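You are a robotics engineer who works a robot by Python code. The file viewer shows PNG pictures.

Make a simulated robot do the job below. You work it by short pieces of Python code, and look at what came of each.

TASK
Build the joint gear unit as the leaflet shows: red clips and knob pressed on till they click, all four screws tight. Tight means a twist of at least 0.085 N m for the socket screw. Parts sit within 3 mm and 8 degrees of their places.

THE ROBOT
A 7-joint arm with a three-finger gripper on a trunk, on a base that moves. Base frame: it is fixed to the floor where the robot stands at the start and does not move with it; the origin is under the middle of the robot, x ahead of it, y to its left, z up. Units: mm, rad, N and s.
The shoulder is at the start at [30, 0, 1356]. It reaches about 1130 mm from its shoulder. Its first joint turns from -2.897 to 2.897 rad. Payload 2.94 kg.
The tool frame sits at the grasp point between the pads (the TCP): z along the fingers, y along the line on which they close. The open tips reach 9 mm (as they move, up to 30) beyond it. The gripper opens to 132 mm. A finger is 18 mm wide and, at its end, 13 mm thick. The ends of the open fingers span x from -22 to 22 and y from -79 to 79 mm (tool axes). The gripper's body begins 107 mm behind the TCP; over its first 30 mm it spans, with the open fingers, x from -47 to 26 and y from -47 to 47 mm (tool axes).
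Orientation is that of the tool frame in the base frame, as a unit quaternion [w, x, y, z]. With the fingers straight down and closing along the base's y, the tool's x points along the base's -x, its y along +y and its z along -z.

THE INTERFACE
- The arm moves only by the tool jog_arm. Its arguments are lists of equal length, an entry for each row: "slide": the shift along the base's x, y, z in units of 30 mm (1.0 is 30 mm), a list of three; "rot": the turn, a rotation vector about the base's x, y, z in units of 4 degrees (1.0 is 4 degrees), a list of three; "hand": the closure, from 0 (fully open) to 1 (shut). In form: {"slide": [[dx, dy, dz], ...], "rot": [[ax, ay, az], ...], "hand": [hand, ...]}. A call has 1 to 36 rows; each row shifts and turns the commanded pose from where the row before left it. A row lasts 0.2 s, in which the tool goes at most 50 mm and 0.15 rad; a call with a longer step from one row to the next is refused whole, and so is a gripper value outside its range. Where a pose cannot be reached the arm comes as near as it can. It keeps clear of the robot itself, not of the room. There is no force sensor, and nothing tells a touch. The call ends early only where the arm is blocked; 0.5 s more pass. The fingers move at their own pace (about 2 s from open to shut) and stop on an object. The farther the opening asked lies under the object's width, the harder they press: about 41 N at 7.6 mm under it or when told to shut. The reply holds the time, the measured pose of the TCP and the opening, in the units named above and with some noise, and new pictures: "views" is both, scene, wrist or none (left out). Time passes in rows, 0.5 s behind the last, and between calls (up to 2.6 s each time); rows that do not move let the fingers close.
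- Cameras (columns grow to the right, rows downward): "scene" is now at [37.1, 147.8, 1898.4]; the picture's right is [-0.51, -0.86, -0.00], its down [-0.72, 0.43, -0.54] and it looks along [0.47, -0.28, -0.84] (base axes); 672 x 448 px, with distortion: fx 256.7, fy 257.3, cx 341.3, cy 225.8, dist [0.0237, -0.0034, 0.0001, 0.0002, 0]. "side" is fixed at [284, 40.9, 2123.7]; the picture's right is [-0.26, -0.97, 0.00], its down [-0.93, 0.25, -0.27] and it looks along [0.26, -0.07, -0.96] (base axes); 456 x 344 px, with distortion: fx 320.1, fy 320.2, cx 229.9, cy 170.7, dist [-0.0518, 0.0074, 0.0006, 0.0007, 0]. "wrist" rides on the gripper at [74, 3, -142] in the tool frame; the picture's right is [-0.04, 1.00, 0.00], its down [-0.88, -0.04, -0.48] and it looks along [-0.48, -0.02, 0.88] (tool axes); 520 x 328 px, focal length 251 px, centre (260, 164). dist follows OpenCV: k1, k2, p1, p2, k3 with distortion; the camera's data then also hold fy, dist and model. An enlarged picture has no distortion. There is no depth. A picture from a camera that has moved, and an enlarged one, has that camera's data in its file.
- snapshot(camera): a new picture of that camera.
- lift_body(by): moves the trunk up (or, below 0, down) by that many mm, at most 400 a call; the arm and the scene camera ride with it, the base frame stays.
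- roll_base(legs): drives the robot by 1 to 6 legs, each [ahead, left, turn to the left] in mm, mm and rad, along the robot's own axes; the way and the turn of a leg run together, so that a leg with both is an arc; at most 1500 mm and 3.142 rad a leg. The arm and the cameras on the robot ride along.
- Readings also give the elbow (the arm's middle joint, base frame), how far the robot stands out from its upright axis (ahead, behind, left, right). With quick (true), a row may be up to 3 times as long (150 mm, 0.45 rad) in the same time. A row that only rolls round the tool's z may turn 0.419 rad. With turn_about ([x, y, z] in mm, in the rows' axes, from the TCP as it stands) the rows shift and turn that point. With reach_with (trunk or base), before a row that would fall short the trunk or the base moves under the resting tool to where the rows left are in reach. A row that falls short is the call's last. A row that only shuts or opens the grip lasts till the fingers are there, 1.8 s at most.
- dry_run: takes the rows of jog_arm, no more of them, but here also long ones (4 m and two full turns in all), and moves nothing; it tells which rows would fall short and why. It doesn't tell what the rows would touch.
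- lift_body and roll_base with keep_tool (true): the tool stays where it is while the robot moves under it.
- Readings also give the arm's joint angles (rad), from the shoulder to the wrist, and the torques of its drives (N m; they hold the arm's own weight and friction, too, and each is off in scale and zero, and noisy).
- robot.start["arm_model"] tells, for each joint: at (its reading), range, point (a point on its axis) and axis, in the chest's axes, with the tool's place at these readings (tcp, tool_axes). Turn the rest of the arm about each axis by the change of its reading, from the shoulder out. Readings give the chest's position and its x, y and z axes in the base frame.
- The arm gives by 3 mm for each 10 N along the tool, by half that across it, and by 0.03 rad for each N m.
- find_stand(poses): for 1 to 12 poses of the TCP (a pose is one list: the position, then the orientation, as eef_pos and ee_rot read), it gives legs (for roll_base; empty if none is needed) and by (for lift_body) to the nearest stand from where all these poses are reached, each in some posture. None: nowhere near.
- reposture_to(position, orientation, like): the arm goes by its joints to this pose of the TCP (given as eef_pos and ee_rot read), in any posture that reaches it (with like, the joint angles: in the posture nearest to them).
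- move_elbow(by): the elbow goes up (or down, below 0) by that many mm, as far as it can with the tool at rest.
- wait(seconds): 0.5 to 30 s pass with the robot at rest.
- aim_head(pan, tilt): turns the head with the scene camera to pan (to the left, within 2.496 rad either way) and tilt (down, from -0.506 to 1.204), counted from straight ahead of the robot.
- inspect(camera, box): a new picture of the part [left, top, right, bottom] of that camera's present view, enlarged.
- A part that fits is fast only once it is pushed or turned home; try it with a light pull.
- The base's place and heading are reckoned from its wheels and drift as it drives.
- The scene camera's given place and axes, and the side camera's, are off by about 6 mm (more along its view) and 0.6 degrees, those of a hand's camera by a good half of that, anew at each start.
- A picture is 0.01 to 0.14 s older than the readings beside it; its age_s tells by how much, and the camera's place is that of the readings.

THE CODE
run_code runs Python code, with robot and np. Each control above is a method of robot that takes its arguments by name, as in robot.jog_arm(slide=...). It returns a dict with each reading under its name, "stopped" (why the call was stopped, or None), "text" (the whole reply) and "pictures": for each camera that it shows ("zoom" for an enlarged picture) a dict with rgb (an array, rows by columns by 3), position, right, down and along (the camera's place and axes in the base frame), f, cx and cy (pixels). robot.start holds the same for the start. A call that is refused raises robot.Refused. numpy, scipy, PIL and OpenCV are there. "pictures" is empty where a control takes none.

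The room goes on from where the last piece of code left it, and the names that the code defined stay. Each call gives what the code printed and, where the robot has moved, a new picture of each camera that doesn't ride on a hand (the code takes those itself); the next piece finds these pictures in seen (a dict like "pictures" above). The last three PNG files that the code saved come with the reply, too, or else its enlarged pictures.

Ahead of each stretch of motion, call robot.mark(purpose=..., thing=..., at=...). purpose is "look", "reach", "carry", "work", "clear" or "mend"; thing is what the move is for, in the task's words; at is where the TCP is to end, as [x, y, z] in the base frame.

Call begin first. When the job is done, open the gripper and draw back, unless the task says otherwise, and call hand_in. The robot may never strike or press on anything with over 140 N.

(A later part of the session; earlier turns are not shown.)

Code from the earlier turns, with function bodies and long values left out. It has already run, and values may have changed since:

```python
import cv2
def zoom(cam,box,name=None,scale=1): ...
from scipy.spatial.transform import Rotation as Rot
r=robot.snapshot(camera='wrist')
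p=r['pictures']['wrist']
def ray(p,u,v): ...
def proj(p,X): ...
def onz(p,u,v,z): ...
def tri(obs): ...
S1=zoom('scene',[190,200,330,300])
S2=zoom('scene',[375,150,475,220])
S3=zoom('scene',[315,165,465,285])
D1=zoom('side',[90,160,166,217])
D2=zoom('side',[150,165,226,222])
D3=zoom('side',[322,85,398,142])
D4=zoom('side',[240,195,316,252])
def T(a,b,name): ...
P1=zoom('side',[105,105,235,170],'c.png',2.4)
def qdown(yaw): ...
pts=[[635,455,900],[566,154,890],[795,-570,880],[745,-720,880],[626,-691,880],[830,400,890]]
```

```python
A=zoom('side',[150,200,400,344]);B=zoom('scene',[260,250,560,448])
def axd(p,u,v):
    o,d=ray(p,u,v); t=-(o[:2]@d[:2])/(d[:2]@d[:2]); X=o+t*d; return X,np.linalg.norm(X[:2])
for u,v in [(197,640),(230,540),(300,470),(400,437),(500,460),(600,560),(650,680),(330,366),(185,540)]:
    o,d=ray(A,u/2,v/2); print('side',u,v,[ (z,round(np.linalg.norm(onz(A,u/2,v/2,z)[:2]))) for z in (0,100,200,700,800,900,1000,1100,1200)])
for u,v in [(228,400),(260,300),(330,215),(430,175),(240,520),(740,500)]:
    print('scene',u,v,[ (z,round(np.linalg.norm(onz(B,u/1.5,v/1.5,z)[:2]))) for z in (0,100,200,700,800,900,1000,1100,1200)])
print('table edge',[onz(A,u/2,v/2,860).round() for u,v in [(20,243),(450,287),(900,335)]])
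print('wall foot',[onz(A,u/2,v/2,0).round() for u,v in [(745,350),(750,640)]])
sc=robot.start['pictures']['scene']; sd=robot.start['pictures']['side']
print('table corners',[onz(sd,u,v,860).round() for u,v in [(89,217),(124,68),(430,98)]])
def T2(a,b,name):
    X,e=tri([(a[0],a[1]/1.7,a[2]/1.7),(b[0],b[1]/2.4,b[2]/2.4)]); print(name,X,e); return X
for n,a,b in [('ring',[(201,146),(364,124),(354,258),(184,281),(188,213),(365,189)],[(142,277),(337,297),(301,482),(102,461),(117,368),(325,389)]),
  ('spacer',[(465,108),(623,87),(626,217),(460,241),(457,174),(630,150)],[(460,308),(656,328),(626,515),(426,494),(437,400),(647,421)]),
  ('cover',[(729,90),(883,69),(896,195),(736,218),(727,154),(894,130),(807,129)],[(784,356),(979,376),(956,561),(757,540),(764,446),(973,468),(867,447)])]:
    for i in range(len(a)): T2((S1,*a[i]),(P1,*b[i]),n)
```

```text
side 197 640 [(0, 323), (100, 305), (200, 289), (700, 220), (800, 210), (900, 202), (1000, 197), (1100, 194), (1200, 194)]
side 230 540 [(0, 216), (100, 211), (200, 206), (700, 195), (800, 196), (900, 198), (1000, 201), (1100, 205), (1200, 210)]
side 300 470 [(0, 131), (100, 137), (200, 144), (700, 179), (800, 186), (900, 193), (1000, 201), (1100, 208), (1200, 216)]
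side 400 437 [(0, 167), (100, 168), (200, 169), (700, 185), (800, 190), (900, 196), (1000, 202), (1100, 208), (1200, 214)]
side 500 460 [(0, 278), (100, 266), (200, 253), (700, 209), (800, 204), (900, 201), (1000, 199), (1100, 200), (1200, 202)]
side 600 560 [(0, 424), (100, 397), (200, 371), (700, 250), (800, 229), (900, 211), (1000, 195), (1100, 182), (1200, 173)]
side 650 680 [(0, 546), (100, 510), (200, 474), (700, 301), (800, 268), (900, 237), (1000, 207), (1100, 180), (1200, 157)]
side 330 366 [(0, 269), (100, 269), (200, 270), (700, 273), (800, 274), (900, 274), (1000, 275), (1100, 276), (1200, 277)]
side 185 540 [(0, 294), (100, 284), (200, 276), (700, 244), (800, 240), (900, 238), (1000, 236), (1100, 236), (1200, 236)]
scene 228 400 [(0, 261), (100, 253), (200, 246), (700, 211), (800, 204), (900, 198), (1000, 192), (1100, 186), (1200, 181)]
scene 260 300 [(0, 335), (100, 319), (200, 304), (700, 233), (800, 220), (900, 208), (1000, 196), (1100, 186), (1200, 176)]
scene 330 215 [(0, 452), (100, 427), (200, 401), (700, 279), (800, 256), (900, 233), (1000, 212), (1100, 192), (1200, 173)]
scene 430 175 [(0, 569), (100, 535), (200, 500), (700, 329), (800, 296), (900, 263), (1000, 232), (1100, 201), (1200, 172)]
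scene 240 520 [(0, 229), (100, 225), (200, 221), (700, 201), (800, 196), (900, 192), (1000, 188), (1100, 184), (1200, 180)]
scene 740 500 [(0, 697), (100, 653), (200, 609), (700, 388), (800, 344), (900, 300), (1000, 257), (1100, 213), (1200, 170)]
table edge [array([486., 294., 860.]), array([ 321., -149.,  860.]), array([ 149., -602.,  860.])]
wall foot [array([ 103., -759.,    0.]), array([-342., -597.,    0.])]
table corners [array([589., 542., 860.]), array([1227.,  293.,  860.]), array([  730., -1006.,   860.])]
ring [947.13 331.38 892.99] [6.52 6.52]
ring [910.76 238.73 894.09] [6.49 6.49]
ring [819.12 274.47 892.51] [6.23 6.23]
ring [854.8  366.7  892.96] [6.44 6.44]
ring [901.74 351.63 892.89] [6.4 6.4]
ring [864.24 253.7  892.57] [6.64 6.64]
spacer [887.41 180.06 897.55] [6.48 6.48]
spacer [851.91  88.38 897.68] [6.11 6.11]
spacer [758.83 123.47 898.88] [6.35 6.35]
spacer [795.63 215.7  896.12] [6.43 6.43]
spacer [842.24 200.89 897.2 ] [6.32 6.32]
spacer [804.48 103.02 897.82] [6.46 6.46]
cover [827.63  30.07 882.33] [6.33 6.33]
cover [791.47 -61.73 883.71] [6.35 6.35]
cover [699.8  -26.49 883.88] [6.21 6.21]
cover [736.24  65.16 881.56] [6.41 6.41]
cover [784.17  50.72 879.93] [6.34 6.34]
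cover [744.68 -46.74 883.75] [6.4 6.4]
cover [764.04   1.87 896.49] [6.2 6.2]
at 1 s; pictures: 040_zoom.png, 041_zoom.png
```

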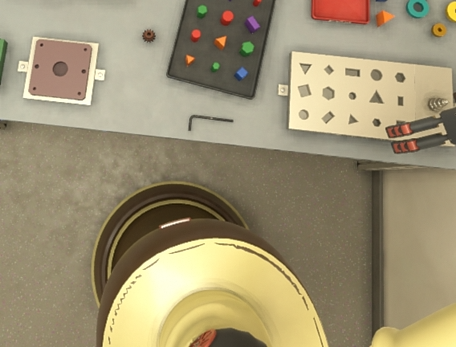

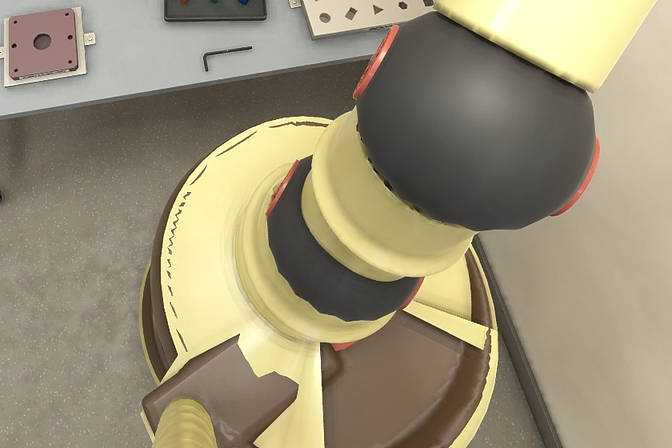

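```python
zoom('wrist',[335,105,475,245],'a.png',2.4)
zoom('wrist',[70,135,190,255],'b.png',2.4)
zoom('scene',[425,175,525,250],'c.png',1.6)
```

```text
at 1 s; pictures: a.png, b.png, c.png
```

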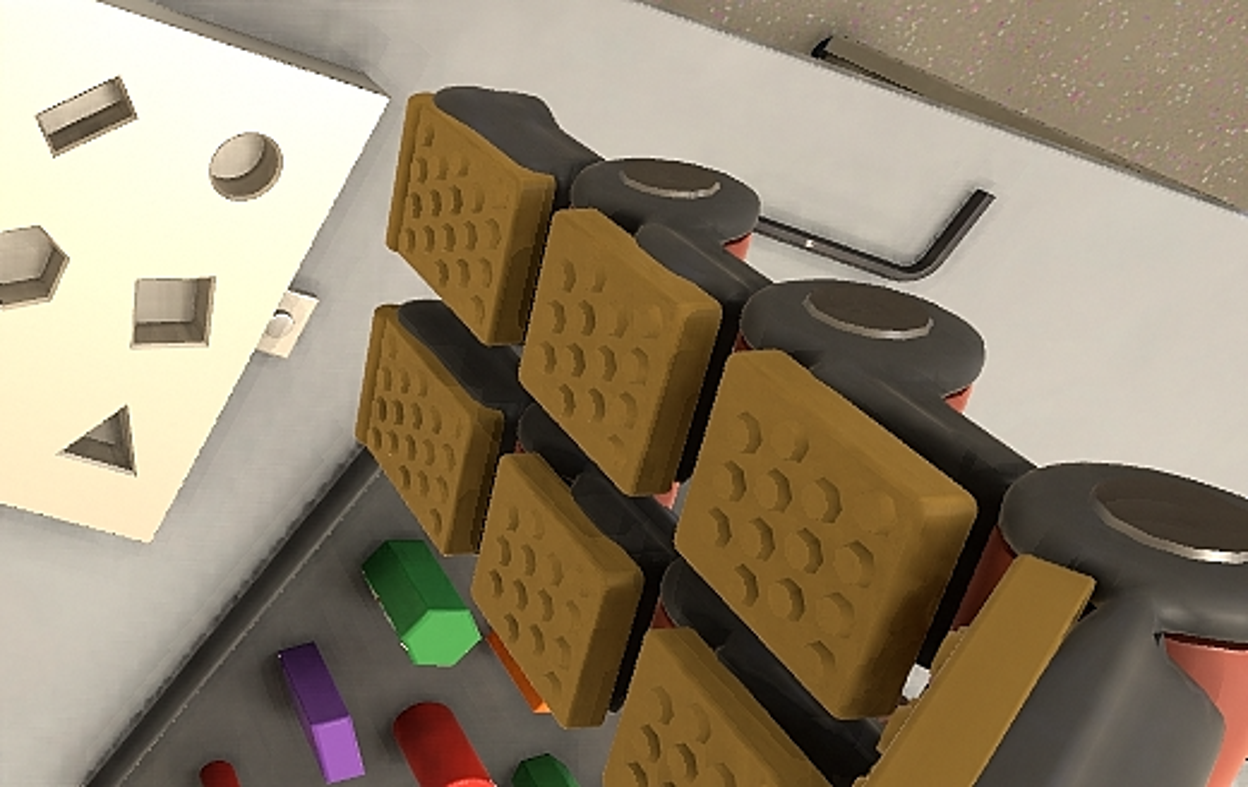

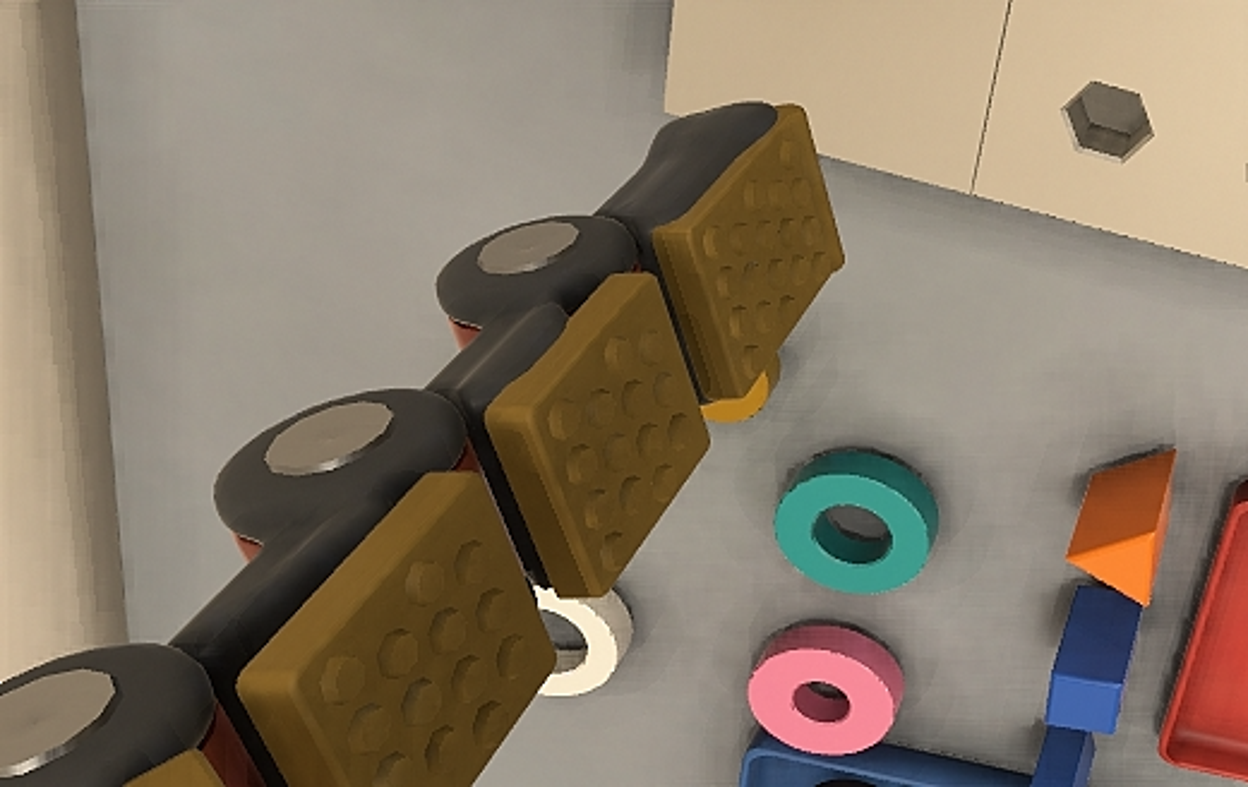

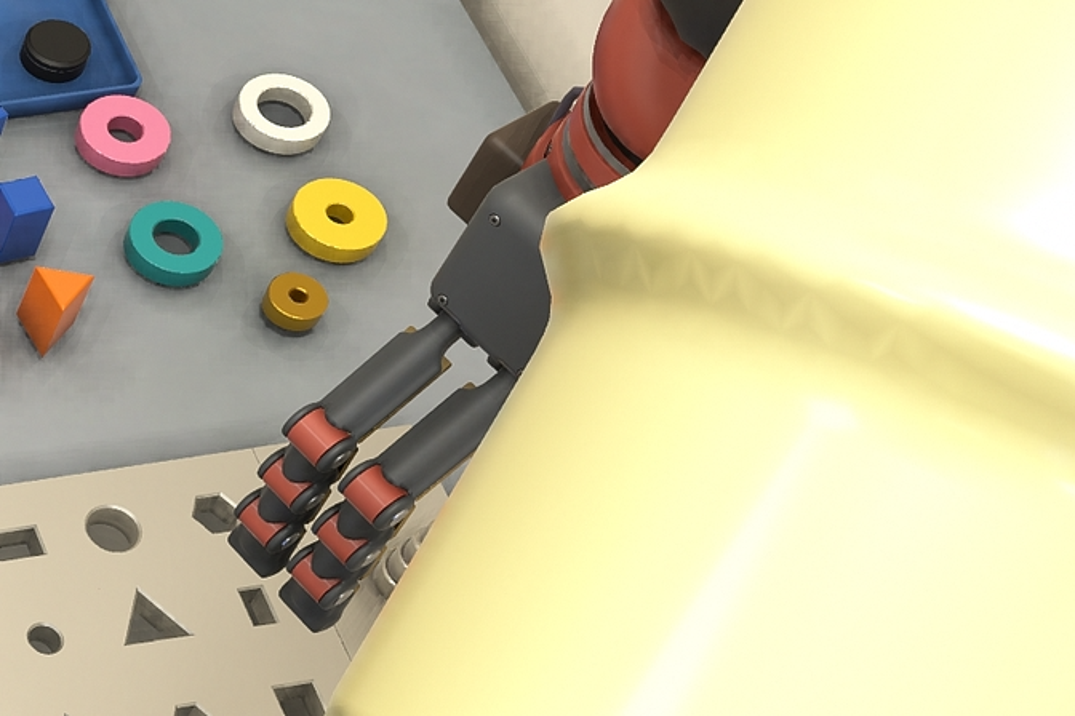

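```python
lib = r'''
import numpy as np, cv2, pickle
from PIL import Image, ImageDraw
from scipy.spatial.transform import Rotation as Rot
from scipy.optimize import least_squares
from scipy.ndimage import map_coordinates, gaussian_filter
RD=np.diag([-1.,1,-1])
def Rz(deg): return Rot.from_euler('z',deg,degrees=True).as_matrix()
def Ryaw(deg): return Rz(deg)@RD
def q2R(q): return Rot.from_quat([q[1],q[2],q[3],q[0]]).as_matrix()
def R2q(R):
    x,y,z,w=Rot.from_matrix(R).as_quat(); return [w,x,y,z]
def yawtilt(R):
    M=R@RD; y=np.degrees(np.arctan2(M[1,0]-M[0,1],M[0,0]+M[1,1]))
    return y, np.degrees(Rot.from_matrix(M@Rz(-y)).as_rotvec()[:2])
def camR(p):
    M=np.stack([p['right'],p['down'],p['along']],1).astype(float)
    U,_,Vt=np.linalg.svd(M); return U@Vt
def save(p,name,scale=1,pts=None,crop=None):
    im=Image.fromarray(p['rgb'] if isinstance(p,dict) else p)
    if scale!=1: im=im.resize((int(round(im.width*scale)),int(round(im.height*scale))),Image.BICUBIC)
    if pts is not None:
        d=ImageDraw.Draw(im)
        for P,c in pts:
            for u,v in np.atleast_2d(P):
                u=(u+.5)*scale-.5; v=(v+.5)*scale-.5
                d.ellipse([u-.8,v-.8,u+.8,v+.8],fill=c)
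    if crop: im=im.crop(crop)
    im.save(name)
'''
open('lib0.py','w').write(lib); exec(lib)
LOG=[]
def note(r):
    if 'eef_pos' in r: LOG.append({k:v for k,v in r.items() if k!='pictures'})
    return r
r=note(robot.wait(seconds=0.5)); print(r['eef_pos'],r['ee_rot'],r['joint angles'])
W0=robot.snapshot(camera='wrist')['pictures']['wrist']
Rt=q2R(r['ee_rot']); print('handeye',Rt.T@(W0['position']-r['eef_pos']),(Rt.T@camR(W0)).round(4).tolist())
FO=[zoom('wrist',[345,112,432,212]),zoom('wrist',[110,140,197,205])]
save(FO[0],'a.png',2.4);save(FO[1],'b.png',2.4)
print({k:v for k,v in FO[0].items() if k!='rgb'},FO[0]['rgb'].shape)
W0tray=zoom('wrist',[135,240,250,318])
robot.mark(purpose='reach',thing='bearing',at=[745,-580,1000])
r=note(robot.roll_base(legs=[[108,-38,0]])); print(r['text'])
```

```text
[246.1, -461.5, 1139.7] [-0.001, 0.0, 1.0, 0.0] [1.134, 0.161, 0.597, 1.723, 0.0, 0.661, -1.134]
handeye [  74.28    2.9  -141.45] [[-0.0436, -0.8793, -0.4743], [0.999, -0.0392, -0.0191], [-0.0018, -0.4746, 0.8802]]
{'position': array([ 172.1, -458.6, 1281.3]), 'right': array([0.04, 1.  , 0.  ]), 'down': array([ 0.88, -0.04,  0.47]), 'along': array([ 0.47, -0.02, -0.88]), 'f': 822.4, 'cx': -161.5, 'cy': 170.6, 'age_s': 0.052} (328, 520, 3)
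clock: 3.5
eef_pos: [353.3, -503.1, 1139.3]
ee_rot: [-0.002, 0.002, 1.0, 0.002]
grip_width: 132.3
joint angles: [1.131, 0.162, 0.597, 1.721, -0.002, 0.663, -1.131]
joint torques: [-0.12, -26.52, -22.07, -8.5, 0.13, 0.21, -0.28]
elbow: [232.8, -240.4, 1708.9]
trunk travel left (down, up): [-419.0, 121.0]
robot x, y, heading: [112.0, -39.6, -0.005]
stands out: [310.0, 301.0, 270.0, 551.0]
chest position: [111.1, -42.3, 1353.2]
chest axes: [[1.0, -0.0062, -0.0029], [0.0062, 1.0, 0.0029], [0.0029, -0.003, 1.0]]
head pan, tilt: [-0.534, 0.991]
at 3 s; pictures: scene, side, a.png, b.png
```

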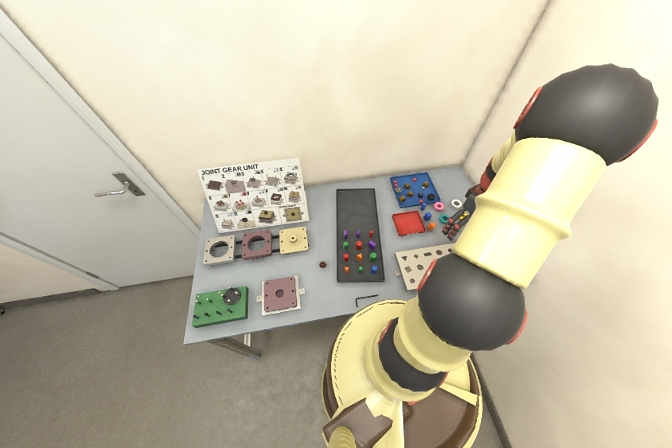

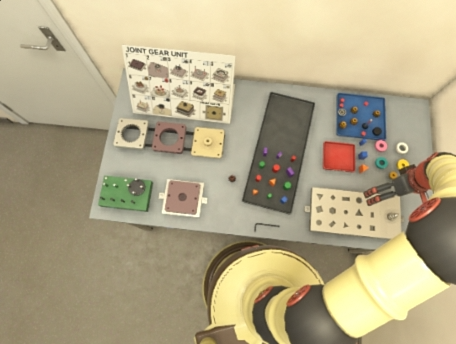

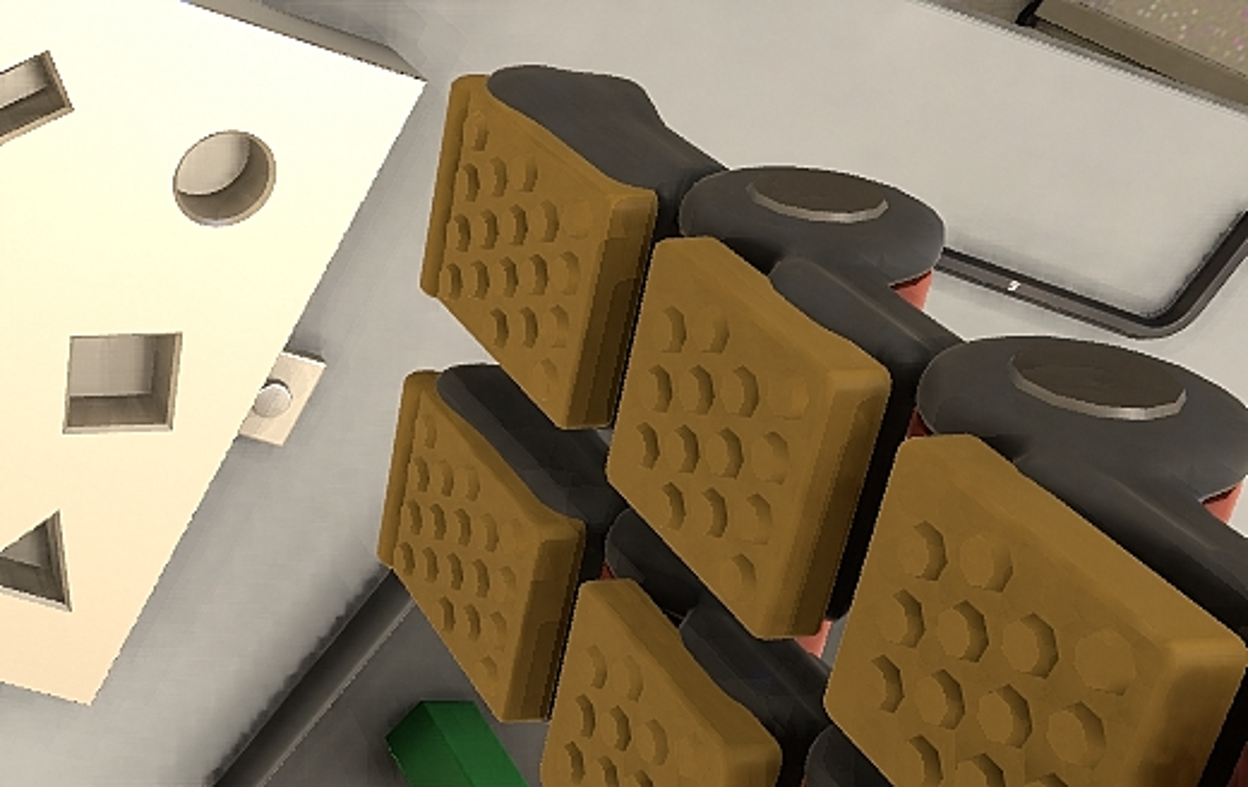

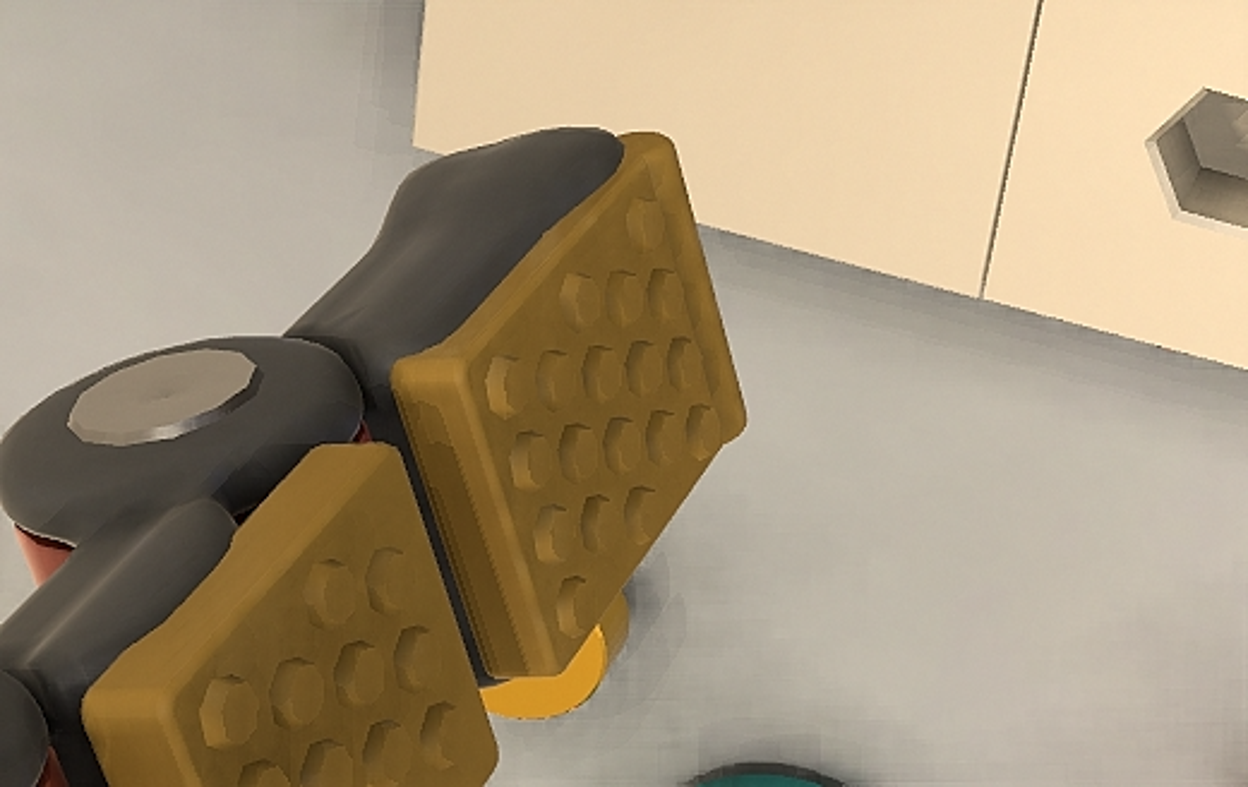

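```python
for l in LOG: print(l['clock'],l['eef_pos'],l['joint torques'])
HE_t=np.array([74.2,2.9,-141.5]); HE_R=Rt.T@camR(W0)
def intool(p,R=None,t=None):
    q=dict(p); R=HE_R if R is None else R; t=HE_t if t is None else t
    q['position']=t; q['right'],q['down'],q['along']=R.T; return q
def ony(p,u,v,y):
    o,d=ray(p,u,v); return o+d*(y-o[1])/d[1]
f0=intool(FO[0]); f1=intool(FO[1])
for u,v in [(453,78),(420,290),(405,375),(377,558),(620,200),(563,428),(545,538),(502,719)]: print(ony(f0,u/2.4,v/2.4,66.1))
for u,v in [(672,135),(748,430),(462,362),(560,675)]: print(ony(f1,u/2.4,v/2.4,-66.1))
TH=-20.6
n_=np.array([np.cos(np.radians(TH)),np.sin(np.radians(TH)),0]); t_=np.array([-n_[1],n_[0],0])
def ab(X): X=np.asarray(X,float); return np.stack([X@n_,X@t_,X[...,2]],-1)
def xy(a,b,z): return a*n_+b*t_+np.array([0,0,z])
for nm,a,b in [('bearing',(219,255),(288,398)),('clip1',(190,176),(292,231)),('clip2',(198,212),(281,303)),('clip3',(392,156),(633,274)),('clip4',(457,367),(592,697)),
   ('g1',(318,205),(476,353)),('g2',(347,284),(469,512)),('g3',(264,328),(310,562)),('g4',(511,188),(798,401)),('sun',(477,228),(701,511)),('knob',(561,318),(792,660)),('rim',(140,135),(232,132)),('rim',(240,428),(210,712))]:
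    X,e=tri([(S2,a[0]/1.7,a[1]/1.7),(D3,b[0]/2.4,b[1]/2.4)]); print(nm,X,ab(X))
W1=robot.snapshot(camera='wrist')['pictures']['wrist']; save(W1,'a.png',2)
W1tray=zoom('wrist',[135,190,265,272],'b.png',2.4)
```

```text
1.5 [246.1, -461.5, 1139.7] [-1.1, -25.51, -22.67, -8.86, -0.02, 0.23, -0.25]
3.5 [353.3, -503.1, 1139.3] [-0.12, -26.52, -22.07, -8.5, 0.13, 0.21, -0.28]
[21.37 66.1   5.29]
[ 3.45 66.1   4.9 ]
[-4.46 66.1   5.08]
[-22.31  66.1    4.62]
[ 22.73  66.1  -22.82]
[  5.27  66.1  -21.74]
[ -3.28  66.1  -22.45]
[-19.75  66.1  -21.81]
[  7.51 -66.1    5.25]
[-10.74 -66.1    5.07]
[  8.47 -66.1  -20.89]
[ -9.01 -66.1  -20.84]
bearing [ 745.69 -579.32  898.52] [ 901.84 -279.92  898.52]
clip1 [ 799.44 -602.    894.95] [ 960.13 -282.23  894.95]
clip2 [ 777.4  -590.5   894.74] [ 935.46 -279.22  894.74]
clip3 [ 759.   -697.57  895.  ] [ 955.9  -385.92  895.  ]
clip4 [ 632.09 -635.05  894.46] [ 815.11 -372.05  894.46]
g1 [ 741.75 -634.65  907.48] [ 917.62 -333.09  907.48]
g2 [ 693.87 -615.03  905.82] [ 865.9  -331.57  905.82]
g3 [ 690.62 -562.92  906.78] [ 844.52 -283.94  906.78]
g4 [ 701.17 -721.08  909.79] [ 910.04 -428.27  909.79]
sun [ 662.66 -656.3   948.84] [ 851.2  -381.19  948.84]
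knob [ 625.71 -691.23  903.31] [ 828.9  -426.88  903.31]
rim [ 834.86 -595.68  896.7 ] [ 991.07 -263.85  896.7 ]
rim [ 658.42 -527.28  887.85] [ 801.83 -261.9   887.85]
at 3 s; pictures: a.png, b.png
```

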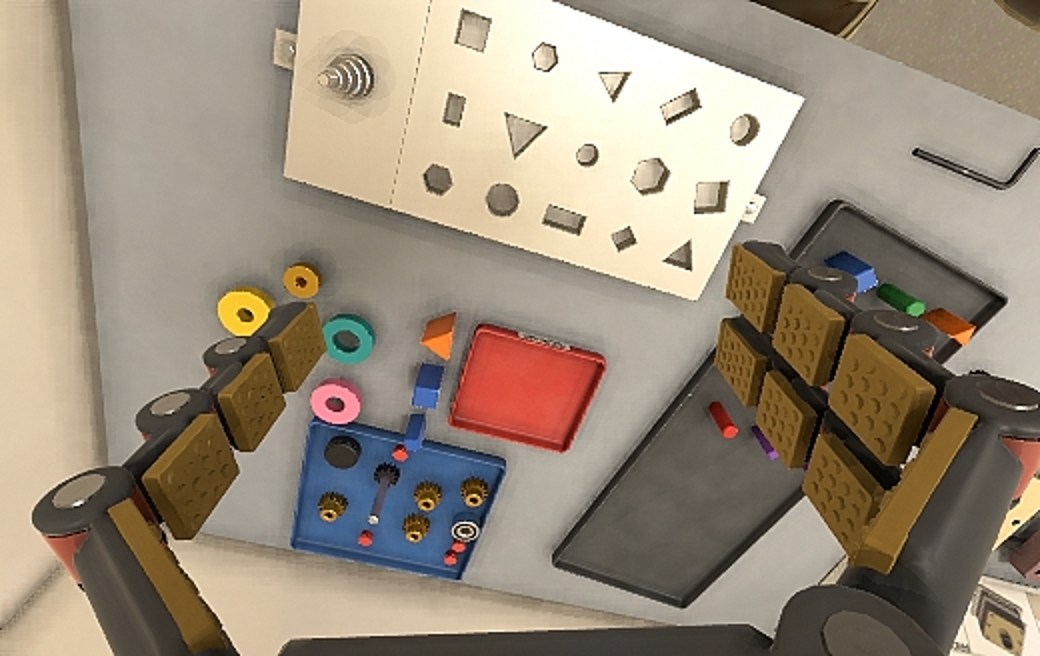

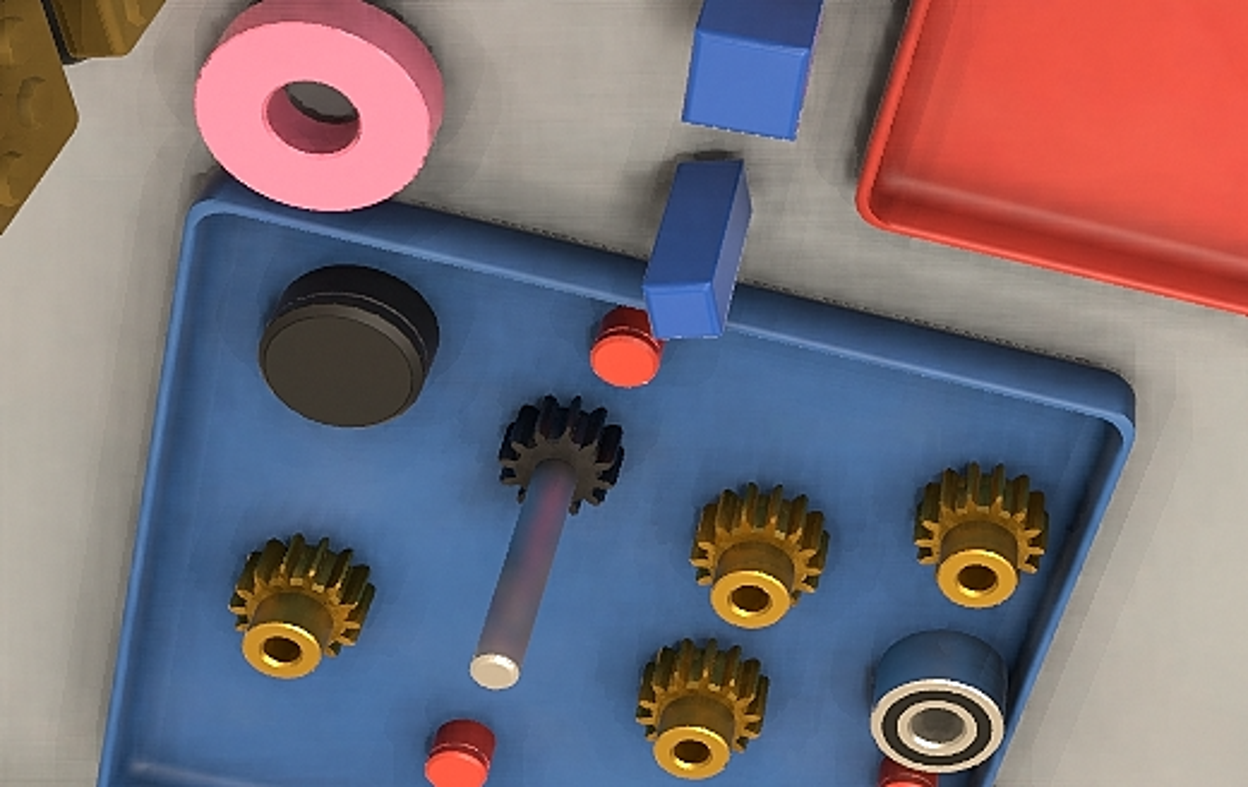

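```python
lib2 = r'''
class St: pass
ST=St()
def upd(r):
    note(r); ST.r=r; ST.p=np.array(r['eef_pos'],float); ST.R=q2R(r['ee_rot']); ST.w=r['grip_width']
    if r.get('stopped'): print('STOPPED:',r['stopped'])
    return r
def status(tag=''):
    y,t=yawtilt(ST.R); yc,tc=yawtilt(ST.CR)
    print(f"{tag} t={ST.r['clock']} p={ST.p} err={ST.p-ST.C} yaw={y:.2f} (cmd {yc:.2f}) tilt={t} w={ST.w} tq={ST.r['joint torques']} q={ST.r['joint angles']} trunk={ST.r['trunk travel left (down, up)'][0]}")
def hw(w): return float(np.clip(1-w/132.,0,1))
def rows_from(P,Rs,H):
    sl=[];ro=[];p=ST.C;R=ST.CR
    for q,Q in zip(P,Rs):
        sl.append(((q-p)/30).tolist()); ro.append((np.degrees(Rot.from_matrix(Q@R.T).as_rotvec())/4).tolist()); p=q;R=Q
    return dict(slide=sl,rot=ro,hand=[float(h) for h in H])
def send(P,Rs,H,dry=False):
    if dry:
        r=robot.dry_run(**rows_from(P[:36],Rs[:36],H[:36])); print(r['text']); return r
    for i in range(0,len(P),36):
        rows=rows_from(P[i:i+36],Rs[i:i+36],H[i:i+36])
        r=upd(robot.jog_arm(**rows))
        ST.C=np.array(P[i:i+36][-1]); ST.CR=Rs[i:i+36][-1]; ST.H=H[i:i+36][-1]
        if r.get('stopped'): print(r['text']); break
    return r
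def plan(wps,yaw=None,h=None,v=200,vend=None,acc=400,blend=40,turn=(0,1),hspan=(0,1),wmax=35,R=None,minrows=1):
    """smooth path from the commanded pose through wps (corners rounded); yaw and hand change on the way"""
    pts=[ST.C]+[np.array(w,float) for w in wps]
    dense=[pts[0]]
    for i in range(1,len(pts)-1):
        a,b,c=pts[i-1],pts[i],pts[i+1]
        la,lc=np.linalg.norm(b-a),np.linalg.norm(c-b)
        d1=min(blend,la*(.5 if i>1 else .7)); d2=min(blend,lc*(.5 if i<len(pts)-2 else .7))
        s=b+(a-b)/max(la,1e-9)*d1; e=b+(c-b)/max(lc,1e-9)*d2
        for t in np.linspace(0,1,15): dense.append((1-t)**2*s+2*t*(1-t)*b+t*t*e)
    dense.append(pts[-1]); dense=np.array(dense)
    S=np.r_[0,np.cumsum(np.linalg.norm(np.diff(dense,axis=0),axis=1))]; L=S[-1]
    y0,_=yawtilt(ST.CR)
    y0=getattr(ST,'yaw',y0)
    dy=0 if yaw is None else yaw-y0
    if L>1e-6:
        s=np.linspace(0,L,800); sm=(s[1:]+s[:-1])/2
        vv=np.minimum(v,np.minimum(np.sqrt(2*acc*sm),np.sqrt(2*acc*(L-sm))))
        tt=np.r_[0,np.cumsum(np.diff(s)/vv)]; Tt=tt[-1]
    else: Tt=0
    Tr=abs(dy)/wmax*1.25/(turn[1]-turn[0])
    N=max(minrows,int(np.ceil(max(Tt,Tr)/.2)))
    u=np.arange(1,N+1)/N
    if L>1e-6:
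        si=np.interp(u*Tt,tt,s); P=[np.array([np.interp(x,S,dense[:,k]) for k in range(3)]) for x in si]
    else: P=[pts[-1].copy() for _ in u]
    def ramp(x):
        x=np.clip(x,0,1); a=.2
        return np.where(x<a,x*x/(2*a),np.where(x>1-a,1-a-(1-x)**2/(2*a),x-a/2))/(1-a)
    f=ramp((u-turn[0])/(turn[1]-turn[0]))
    Rs=[Rz(dy*k)@ST.CR for k in f]
    if R is not None:
        rv=Rot.from_matrix(R@Rs[-1].T).as_rotvec(); Rs=[Rot.from_rotvec(rv*k).as_matrix()@Q for k,Q in zip(f,Rs)]
    if h is None: H=[ST.H]*N
    else: H=[h if x>hspan[0] else ST.H for x in u]
    return P,Rs,H,y0+dy
def go(wps,dry=False,tag='',quiet=False,**k):
    P,Rs,H,y=plan(wps,**k)
    r=send(P,Rs,H,dry)
    if not dry:
        ST.yaw=y
        if not quiet: status(tag)
    return r
def grip(h,n=1,tag='grip'):
    r=send([ST.C.copy()]*n,[ST.CR]*n,[h]*n); status(tag); return r
PIC={}
def wz(u,v,k=6):
    w,h=520/k,328/k
    l=float(np.clip(u-w/2,0,520-w)); t=float(np.clip(v-h/2,0,328-h))
    p=robot.inspect(camera='wrist',box=[int(round(l)),int(round(t)),int(round(l+w)),int(round(t+h))])['pictures']['zoom']
    p['rd']=len(LOG)-1
    return p
def wsnap():
    p=robot.snapshot(camera='wrist')['pictures']['wrist']; p['rd']=len(LOG)-1; return p
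def wat(X,k=6,W=None):
    W=W or wsnap(); u,v=proj(W,X)[0]; return wz(u,v,k)
'''
open('lib2.py','w').write(lib2); exec(lib2)
r=upd(robot.lift_body(by=-100)); print(r['text'])
ST.C=ST.p.copy(); ST.CR=ST.R.copy(); ST.H=0.; ST.yaw=yawtilt(ST.R)[0]
go([xy(885,-290,1020)],yaw=TH,R=Ryaw(TH),dry=True)
r=robot.dry_run(**rows_from([xy(902,-280,1000),xy(902,-280,890)],[Ryaw(TH)]*2,[0,0])); print(r['text'])
```

```text
clock: 5.3
eef_pos: [353.8, -502.4, 1040.2]
ee_rot: [-0.001, 0.003, 1.0, 0.0]
grip_width: 132.3
joint angles: [1.133, 0.159, 0.604, 1.716, 0.0, 0.663, -1.131]
joint torques: [-0.9, -25.6, -22.43, -9.31, -0.03, 0.1, -0.31]
elbow: [227.4, -240.8, 1612.1]
trunk travel left (down, up): [-319.0, 221.0]
robot x, y, heading: [111.8, -39.6, -0.005]
stands out: [308.0, 301.0, 270.0, 550.0]
chest position: [109.9, -41.8, 1254.7]
chest axes: [[1.0, -0.0063, -0.002], [0.0063, 1.0, 0.0023], [0.002, -0.0023, 1.0]]
head pan, tilt: [-0.534, 0.991]
every row is in reach
every row is in reach
at 5 s; pictures: scene, side
```

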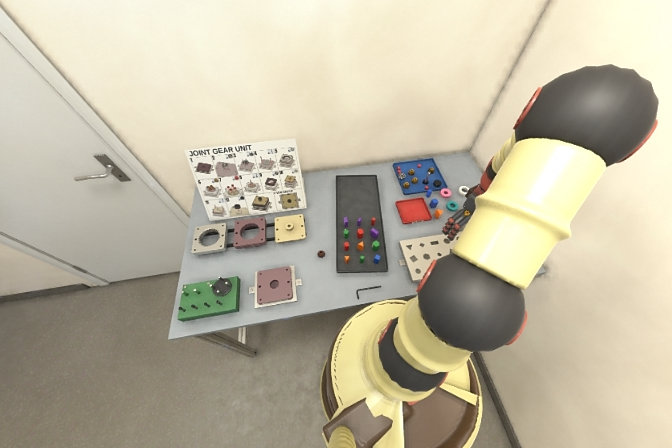

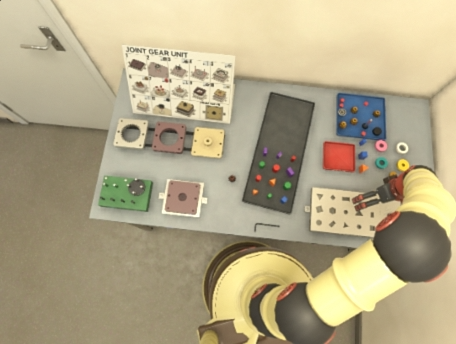

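```python
W=wsnap()
PIC['tray0']=[wat(xy(a,b,885),5,W) for a,b in [(900,-295),(860,-400)]]
PIC['sc_left']=[zoom('scene',[175,265,260,325]),zoom('scene',[235,255,315,312]),zoom('scene',[190,208,310,262])]
robot.mark(purpose='reach',thing='bearing',at=xy(880,-295,1000).tolist())
go([xy(880,-295,1000)],yaw=TH,R=Ryaw(TH),v=220)
W=wsnap(); save(W,'a.png',2)
PIC['tray1']=[wat(xy(a,b,885),4,W) for a,b in [(905,-300),(860,-400),(930,-400),(855,-300),(945,-300)]]
save(PIC['tray1'][0],'b.png',2.4);save(PIC['tray1'][1],'c.png',2.4)
```

```text
t=9.0 p=[ 718.  -583.8 1000.9] err=[-1.94  1.96  0.9 ] yaw=-20.51 (cmd -20.60) tilt=[0.27 0.18] w=132.3 tq=[-1.19, -42.81, -27.69, -12.7, 0.21, 0.22, -0.26] q=[0.75, 0.935, 0.272, 0.846, 0.005, 1.086, -0.403] trunk=-319.0
at 9 s; pictures: scene, side, a.png, b.png, c.png
```

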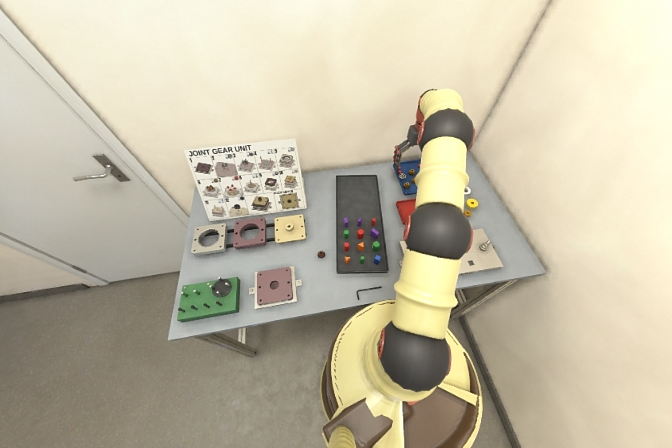

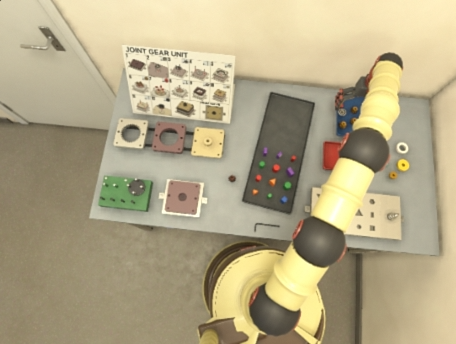

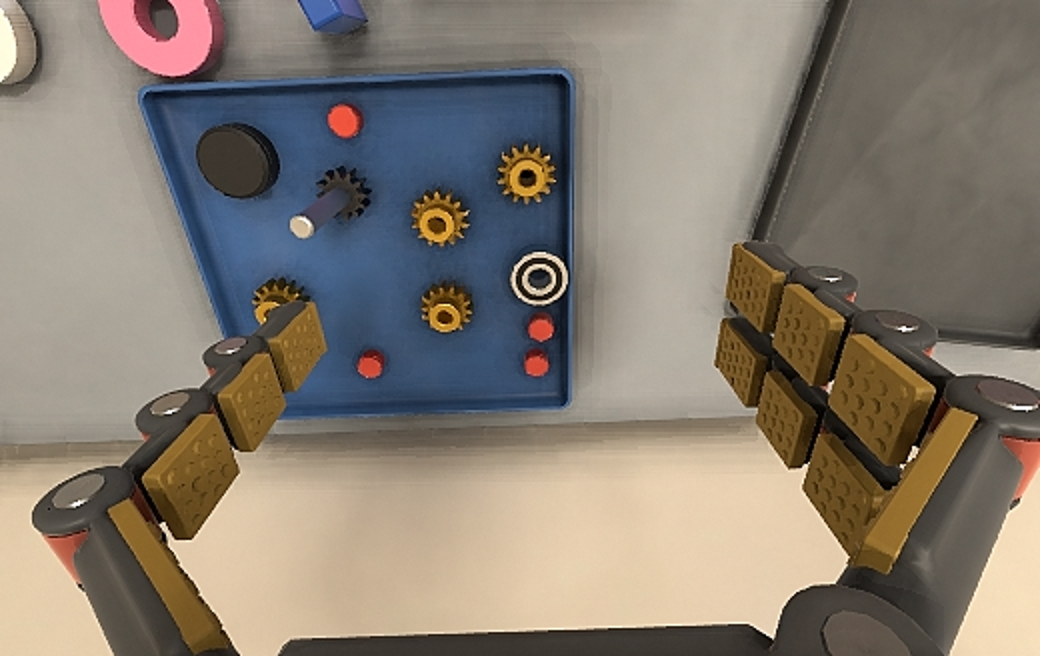

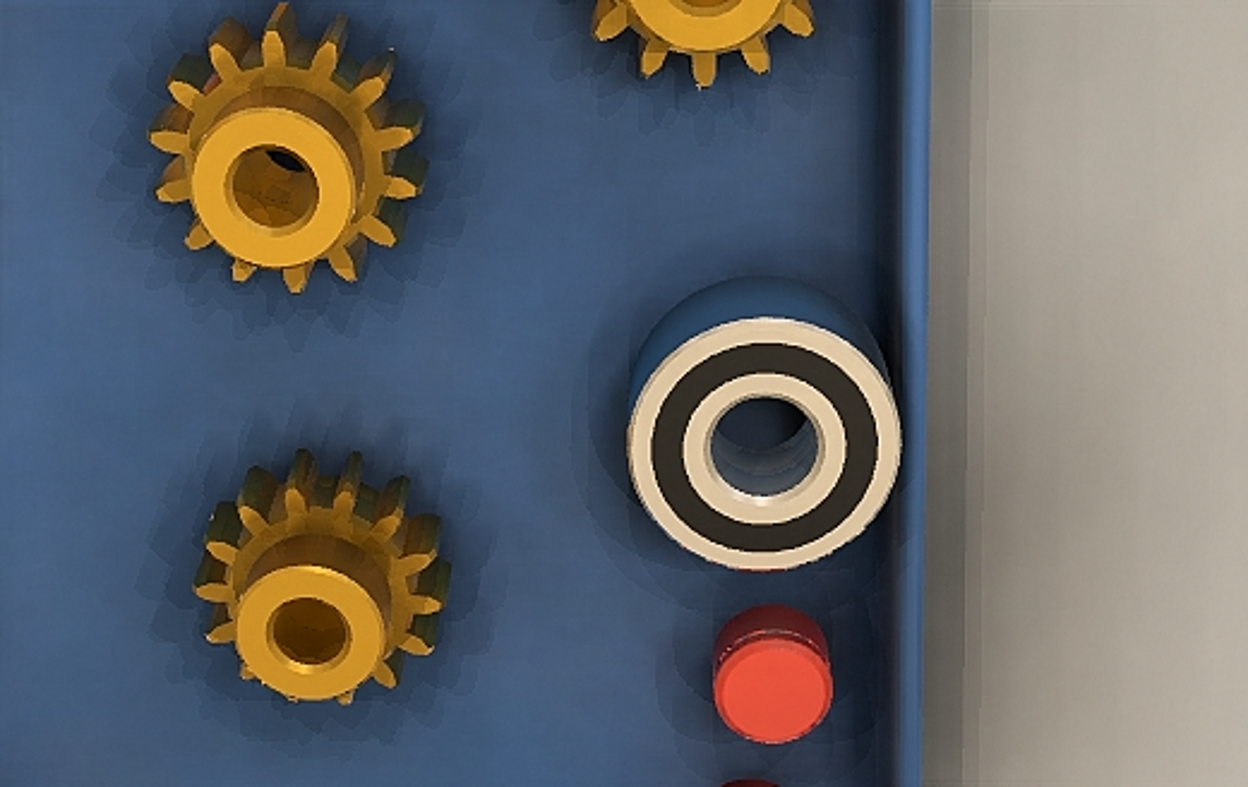

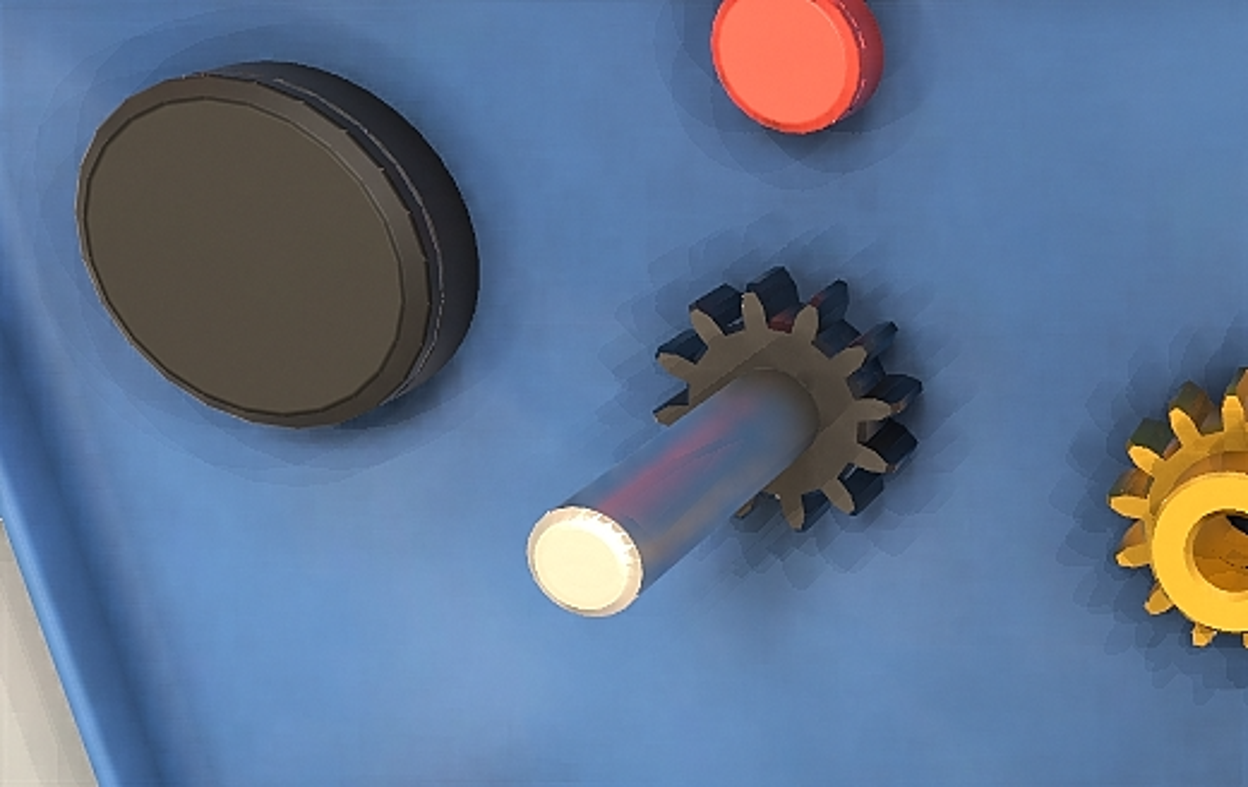

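```python
lib3 = r'''
def onzs(p,UV,z):
    UV=np.atleast_2d(UV)
    d=np.outer((UV[:,0]-p['cx'])/p['f'],p['right'])+np.outer((UV[:,1]-p['cy'])/p['f'],p['down'])+np.array(p['along'])
    return p['position']+d*((z-p['position'][2])/d[:,2])[:,None]
def circ(X,r,n=72,ang=None):
    a=np.linspace(0,2*np.pi,n,endpoint=False) if ang is None else np.radians(ang)
    return np.asarray(X,float)+r*np.stack([np.cos(a),np.sin(a),0*a],1)
def smooth(p,s=0.8):
    k=('sm',s)
    if k not in p: p[k]=np.stack([gaussian_filter(p['rgb'][...,c].astype(float),s) for c in range(3)],-1)
    return p[k]
def edges(p,U,Nn,s,pol=None,thr=3):
    """subpixel edges along normals; pol: None any, +1 brighter outward, -1 darker outward, or an rgb vector"""
    im=smooth(p); t=np.arange(-s,s+.01,.25); H,Wd=im.shape[:2]
    Q=U[:,None,:]+t[None,:,None]*Nn[:,None,:]
    v=np.stack([map_coordinates(im[...,c],[Q[...,1],Q[...,0]],order=1,mode='nearest') for c in range(3)],-1)
    g=(v[:,4:]-v[:,:-4]); tm=t[2:-2]
    if pol is None: g=np.linalg.norm(g,axis=-1)
    elif np.isscalar(pol): g=pol*g.sum(-1)/3**.5
    else: g=g@(np.array(pol,float)/np.linalg.norm(pol))
    k=g.argmax(1); out=[];ok=[]
    for i,j in enumerate(k):
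        lo=max(0,j-6);hi=min(len(tm),j+7); w=np.clip(g[i,lo:hi]-.6*g[i,j],0,None)
        x=(w*tm[lo:hi]).sum()/max(w.sum(),1e-9); P=U[i]+x*Nn[i]; out.append(P)
        ok.append(g[i,j]>thr and 0<j<len(tm)-1 and 2<P[0]<Wd-3 and 2<P[1]<H-3)
    return np.array(out),np.array(ok)
def fitc(p,X,r,s=(8,4,2.5),pol=None,ang=None,fixr=False,n=72):
    X=np.array(X,float)
    for si in s:
        U=proj(p,circ(X,r,n,ang)); Tn=proj(p,circ(X,r,n,(np.linspace(0,360,n,endpoint=False) if ang is None else np.array(ang))+.5))-U
        Nn=np.stack([Tn[:,1],-Tn[:,0]],1); Nn/=np.linalg.norm(Nn,axis=1)[:,None]
        Nn*=np.sign(((proj(p,circ(X,r+.1,n,ang))-U)*Nn).sum(1))[:,None]
        E,ok=edges(p,U,Nn,si,pol); E=E[ok]
        if len(E)<6: return None
        G=onzs(p,E,X[2])[:,:2]; px=np.linalg.norm(X-p['position'])/p['f']
        f=lambda x:np.linalg.norm(G-x[:2],axis=1)-(r if fixr else x[2])
        o=least_squares(f,[X[0],X[1],r],loss='cauchy',f_scale=px*max(.4,si/8)); X[:2]=o.x[:2]
        if not fixr: r=o.x[2]
        e=f(o.x); inl=np.abs(e)<px*1.0
    return dict(X=X,r=r,uv=proj(p,X)[0],E=E[inl],frac=inl.sum()/len(U),rms=np.sqrt((e[inl]**2).mean()) if inl.any() else 9,p=p)
def sh(c): return 'None' if c is None else f"{ab(c['X'])} r={c['r']:.2f} in={c['frac']:.2f} rms={c['rms']:.3f}"
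def grid(ims,name,cols=2,scale=1):
    ims=[Image.fromarray(i['rgb']) if isinstance(i,dict) else (Image.open(i) if isinstance(i,str) else i) for i in ims]
    w=max(i.width for i in ims);h=max(i.height for i in ims); rws=(len(ims)+cols-1)//cols
    G=Image.new('RGB',(w*cols,h*rws))
    for k,i in enumerate(ims): G.paste(i,(k%cols*w,k//cols*h))
    if scale!=1: G=G.resize((int(G.width*scale),int(G.height*scale)),Image.BICUBIC)
    G.save(name)
def ov(p,pts,scale=2):
    save(p,'/tmp/_o.png',scale,pts); im=Image.open('/tmp/_o.png'); im.load(); return im
'''
open('lib3.py','w').write(lib3); exec(lib3)
a=PIC['tray1'][0]; b=PIC['tray1'][1]
for nm,o in [('bearing',[(a,764,447),(W1tray,938,727)]),('g1',[(a,309,633),(W1tray,691,752)]),('g2',[(a,272,187),(W1tray,750,598)]),('sun',[(b,583,561),(W1tray,494,671)]),('knob',[(b,243,253),(W1tray,337,370)]),('clip4',[(b,783,55),(W1tray,625,361)])]:
    X,e=tri([(p,u/2.4,v/2.4) for p,u,v in o]); print(nm,ab(X),e)
grid(PIC['tray0']+PIC['tray1'][2:],'a.png',2,1.3)
```

```text
bearing [ 912.52 -282.69  883.16] [1.3 1.3]
g1 [ 931.21 -337.35  889.49] [1.04 1.04]
g2 [ 877.64 -335.4   888.87] [1.13 1.13]
sun [ 862.57 -384.63  934.94] [1. 1.]
knob [ 843.7  -435.37  882.86] [0.88 0.88]
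clip4 [ 827.32 -376.84  877.73] [1.31 1.31]
at 9 s; pictures: a.png
```

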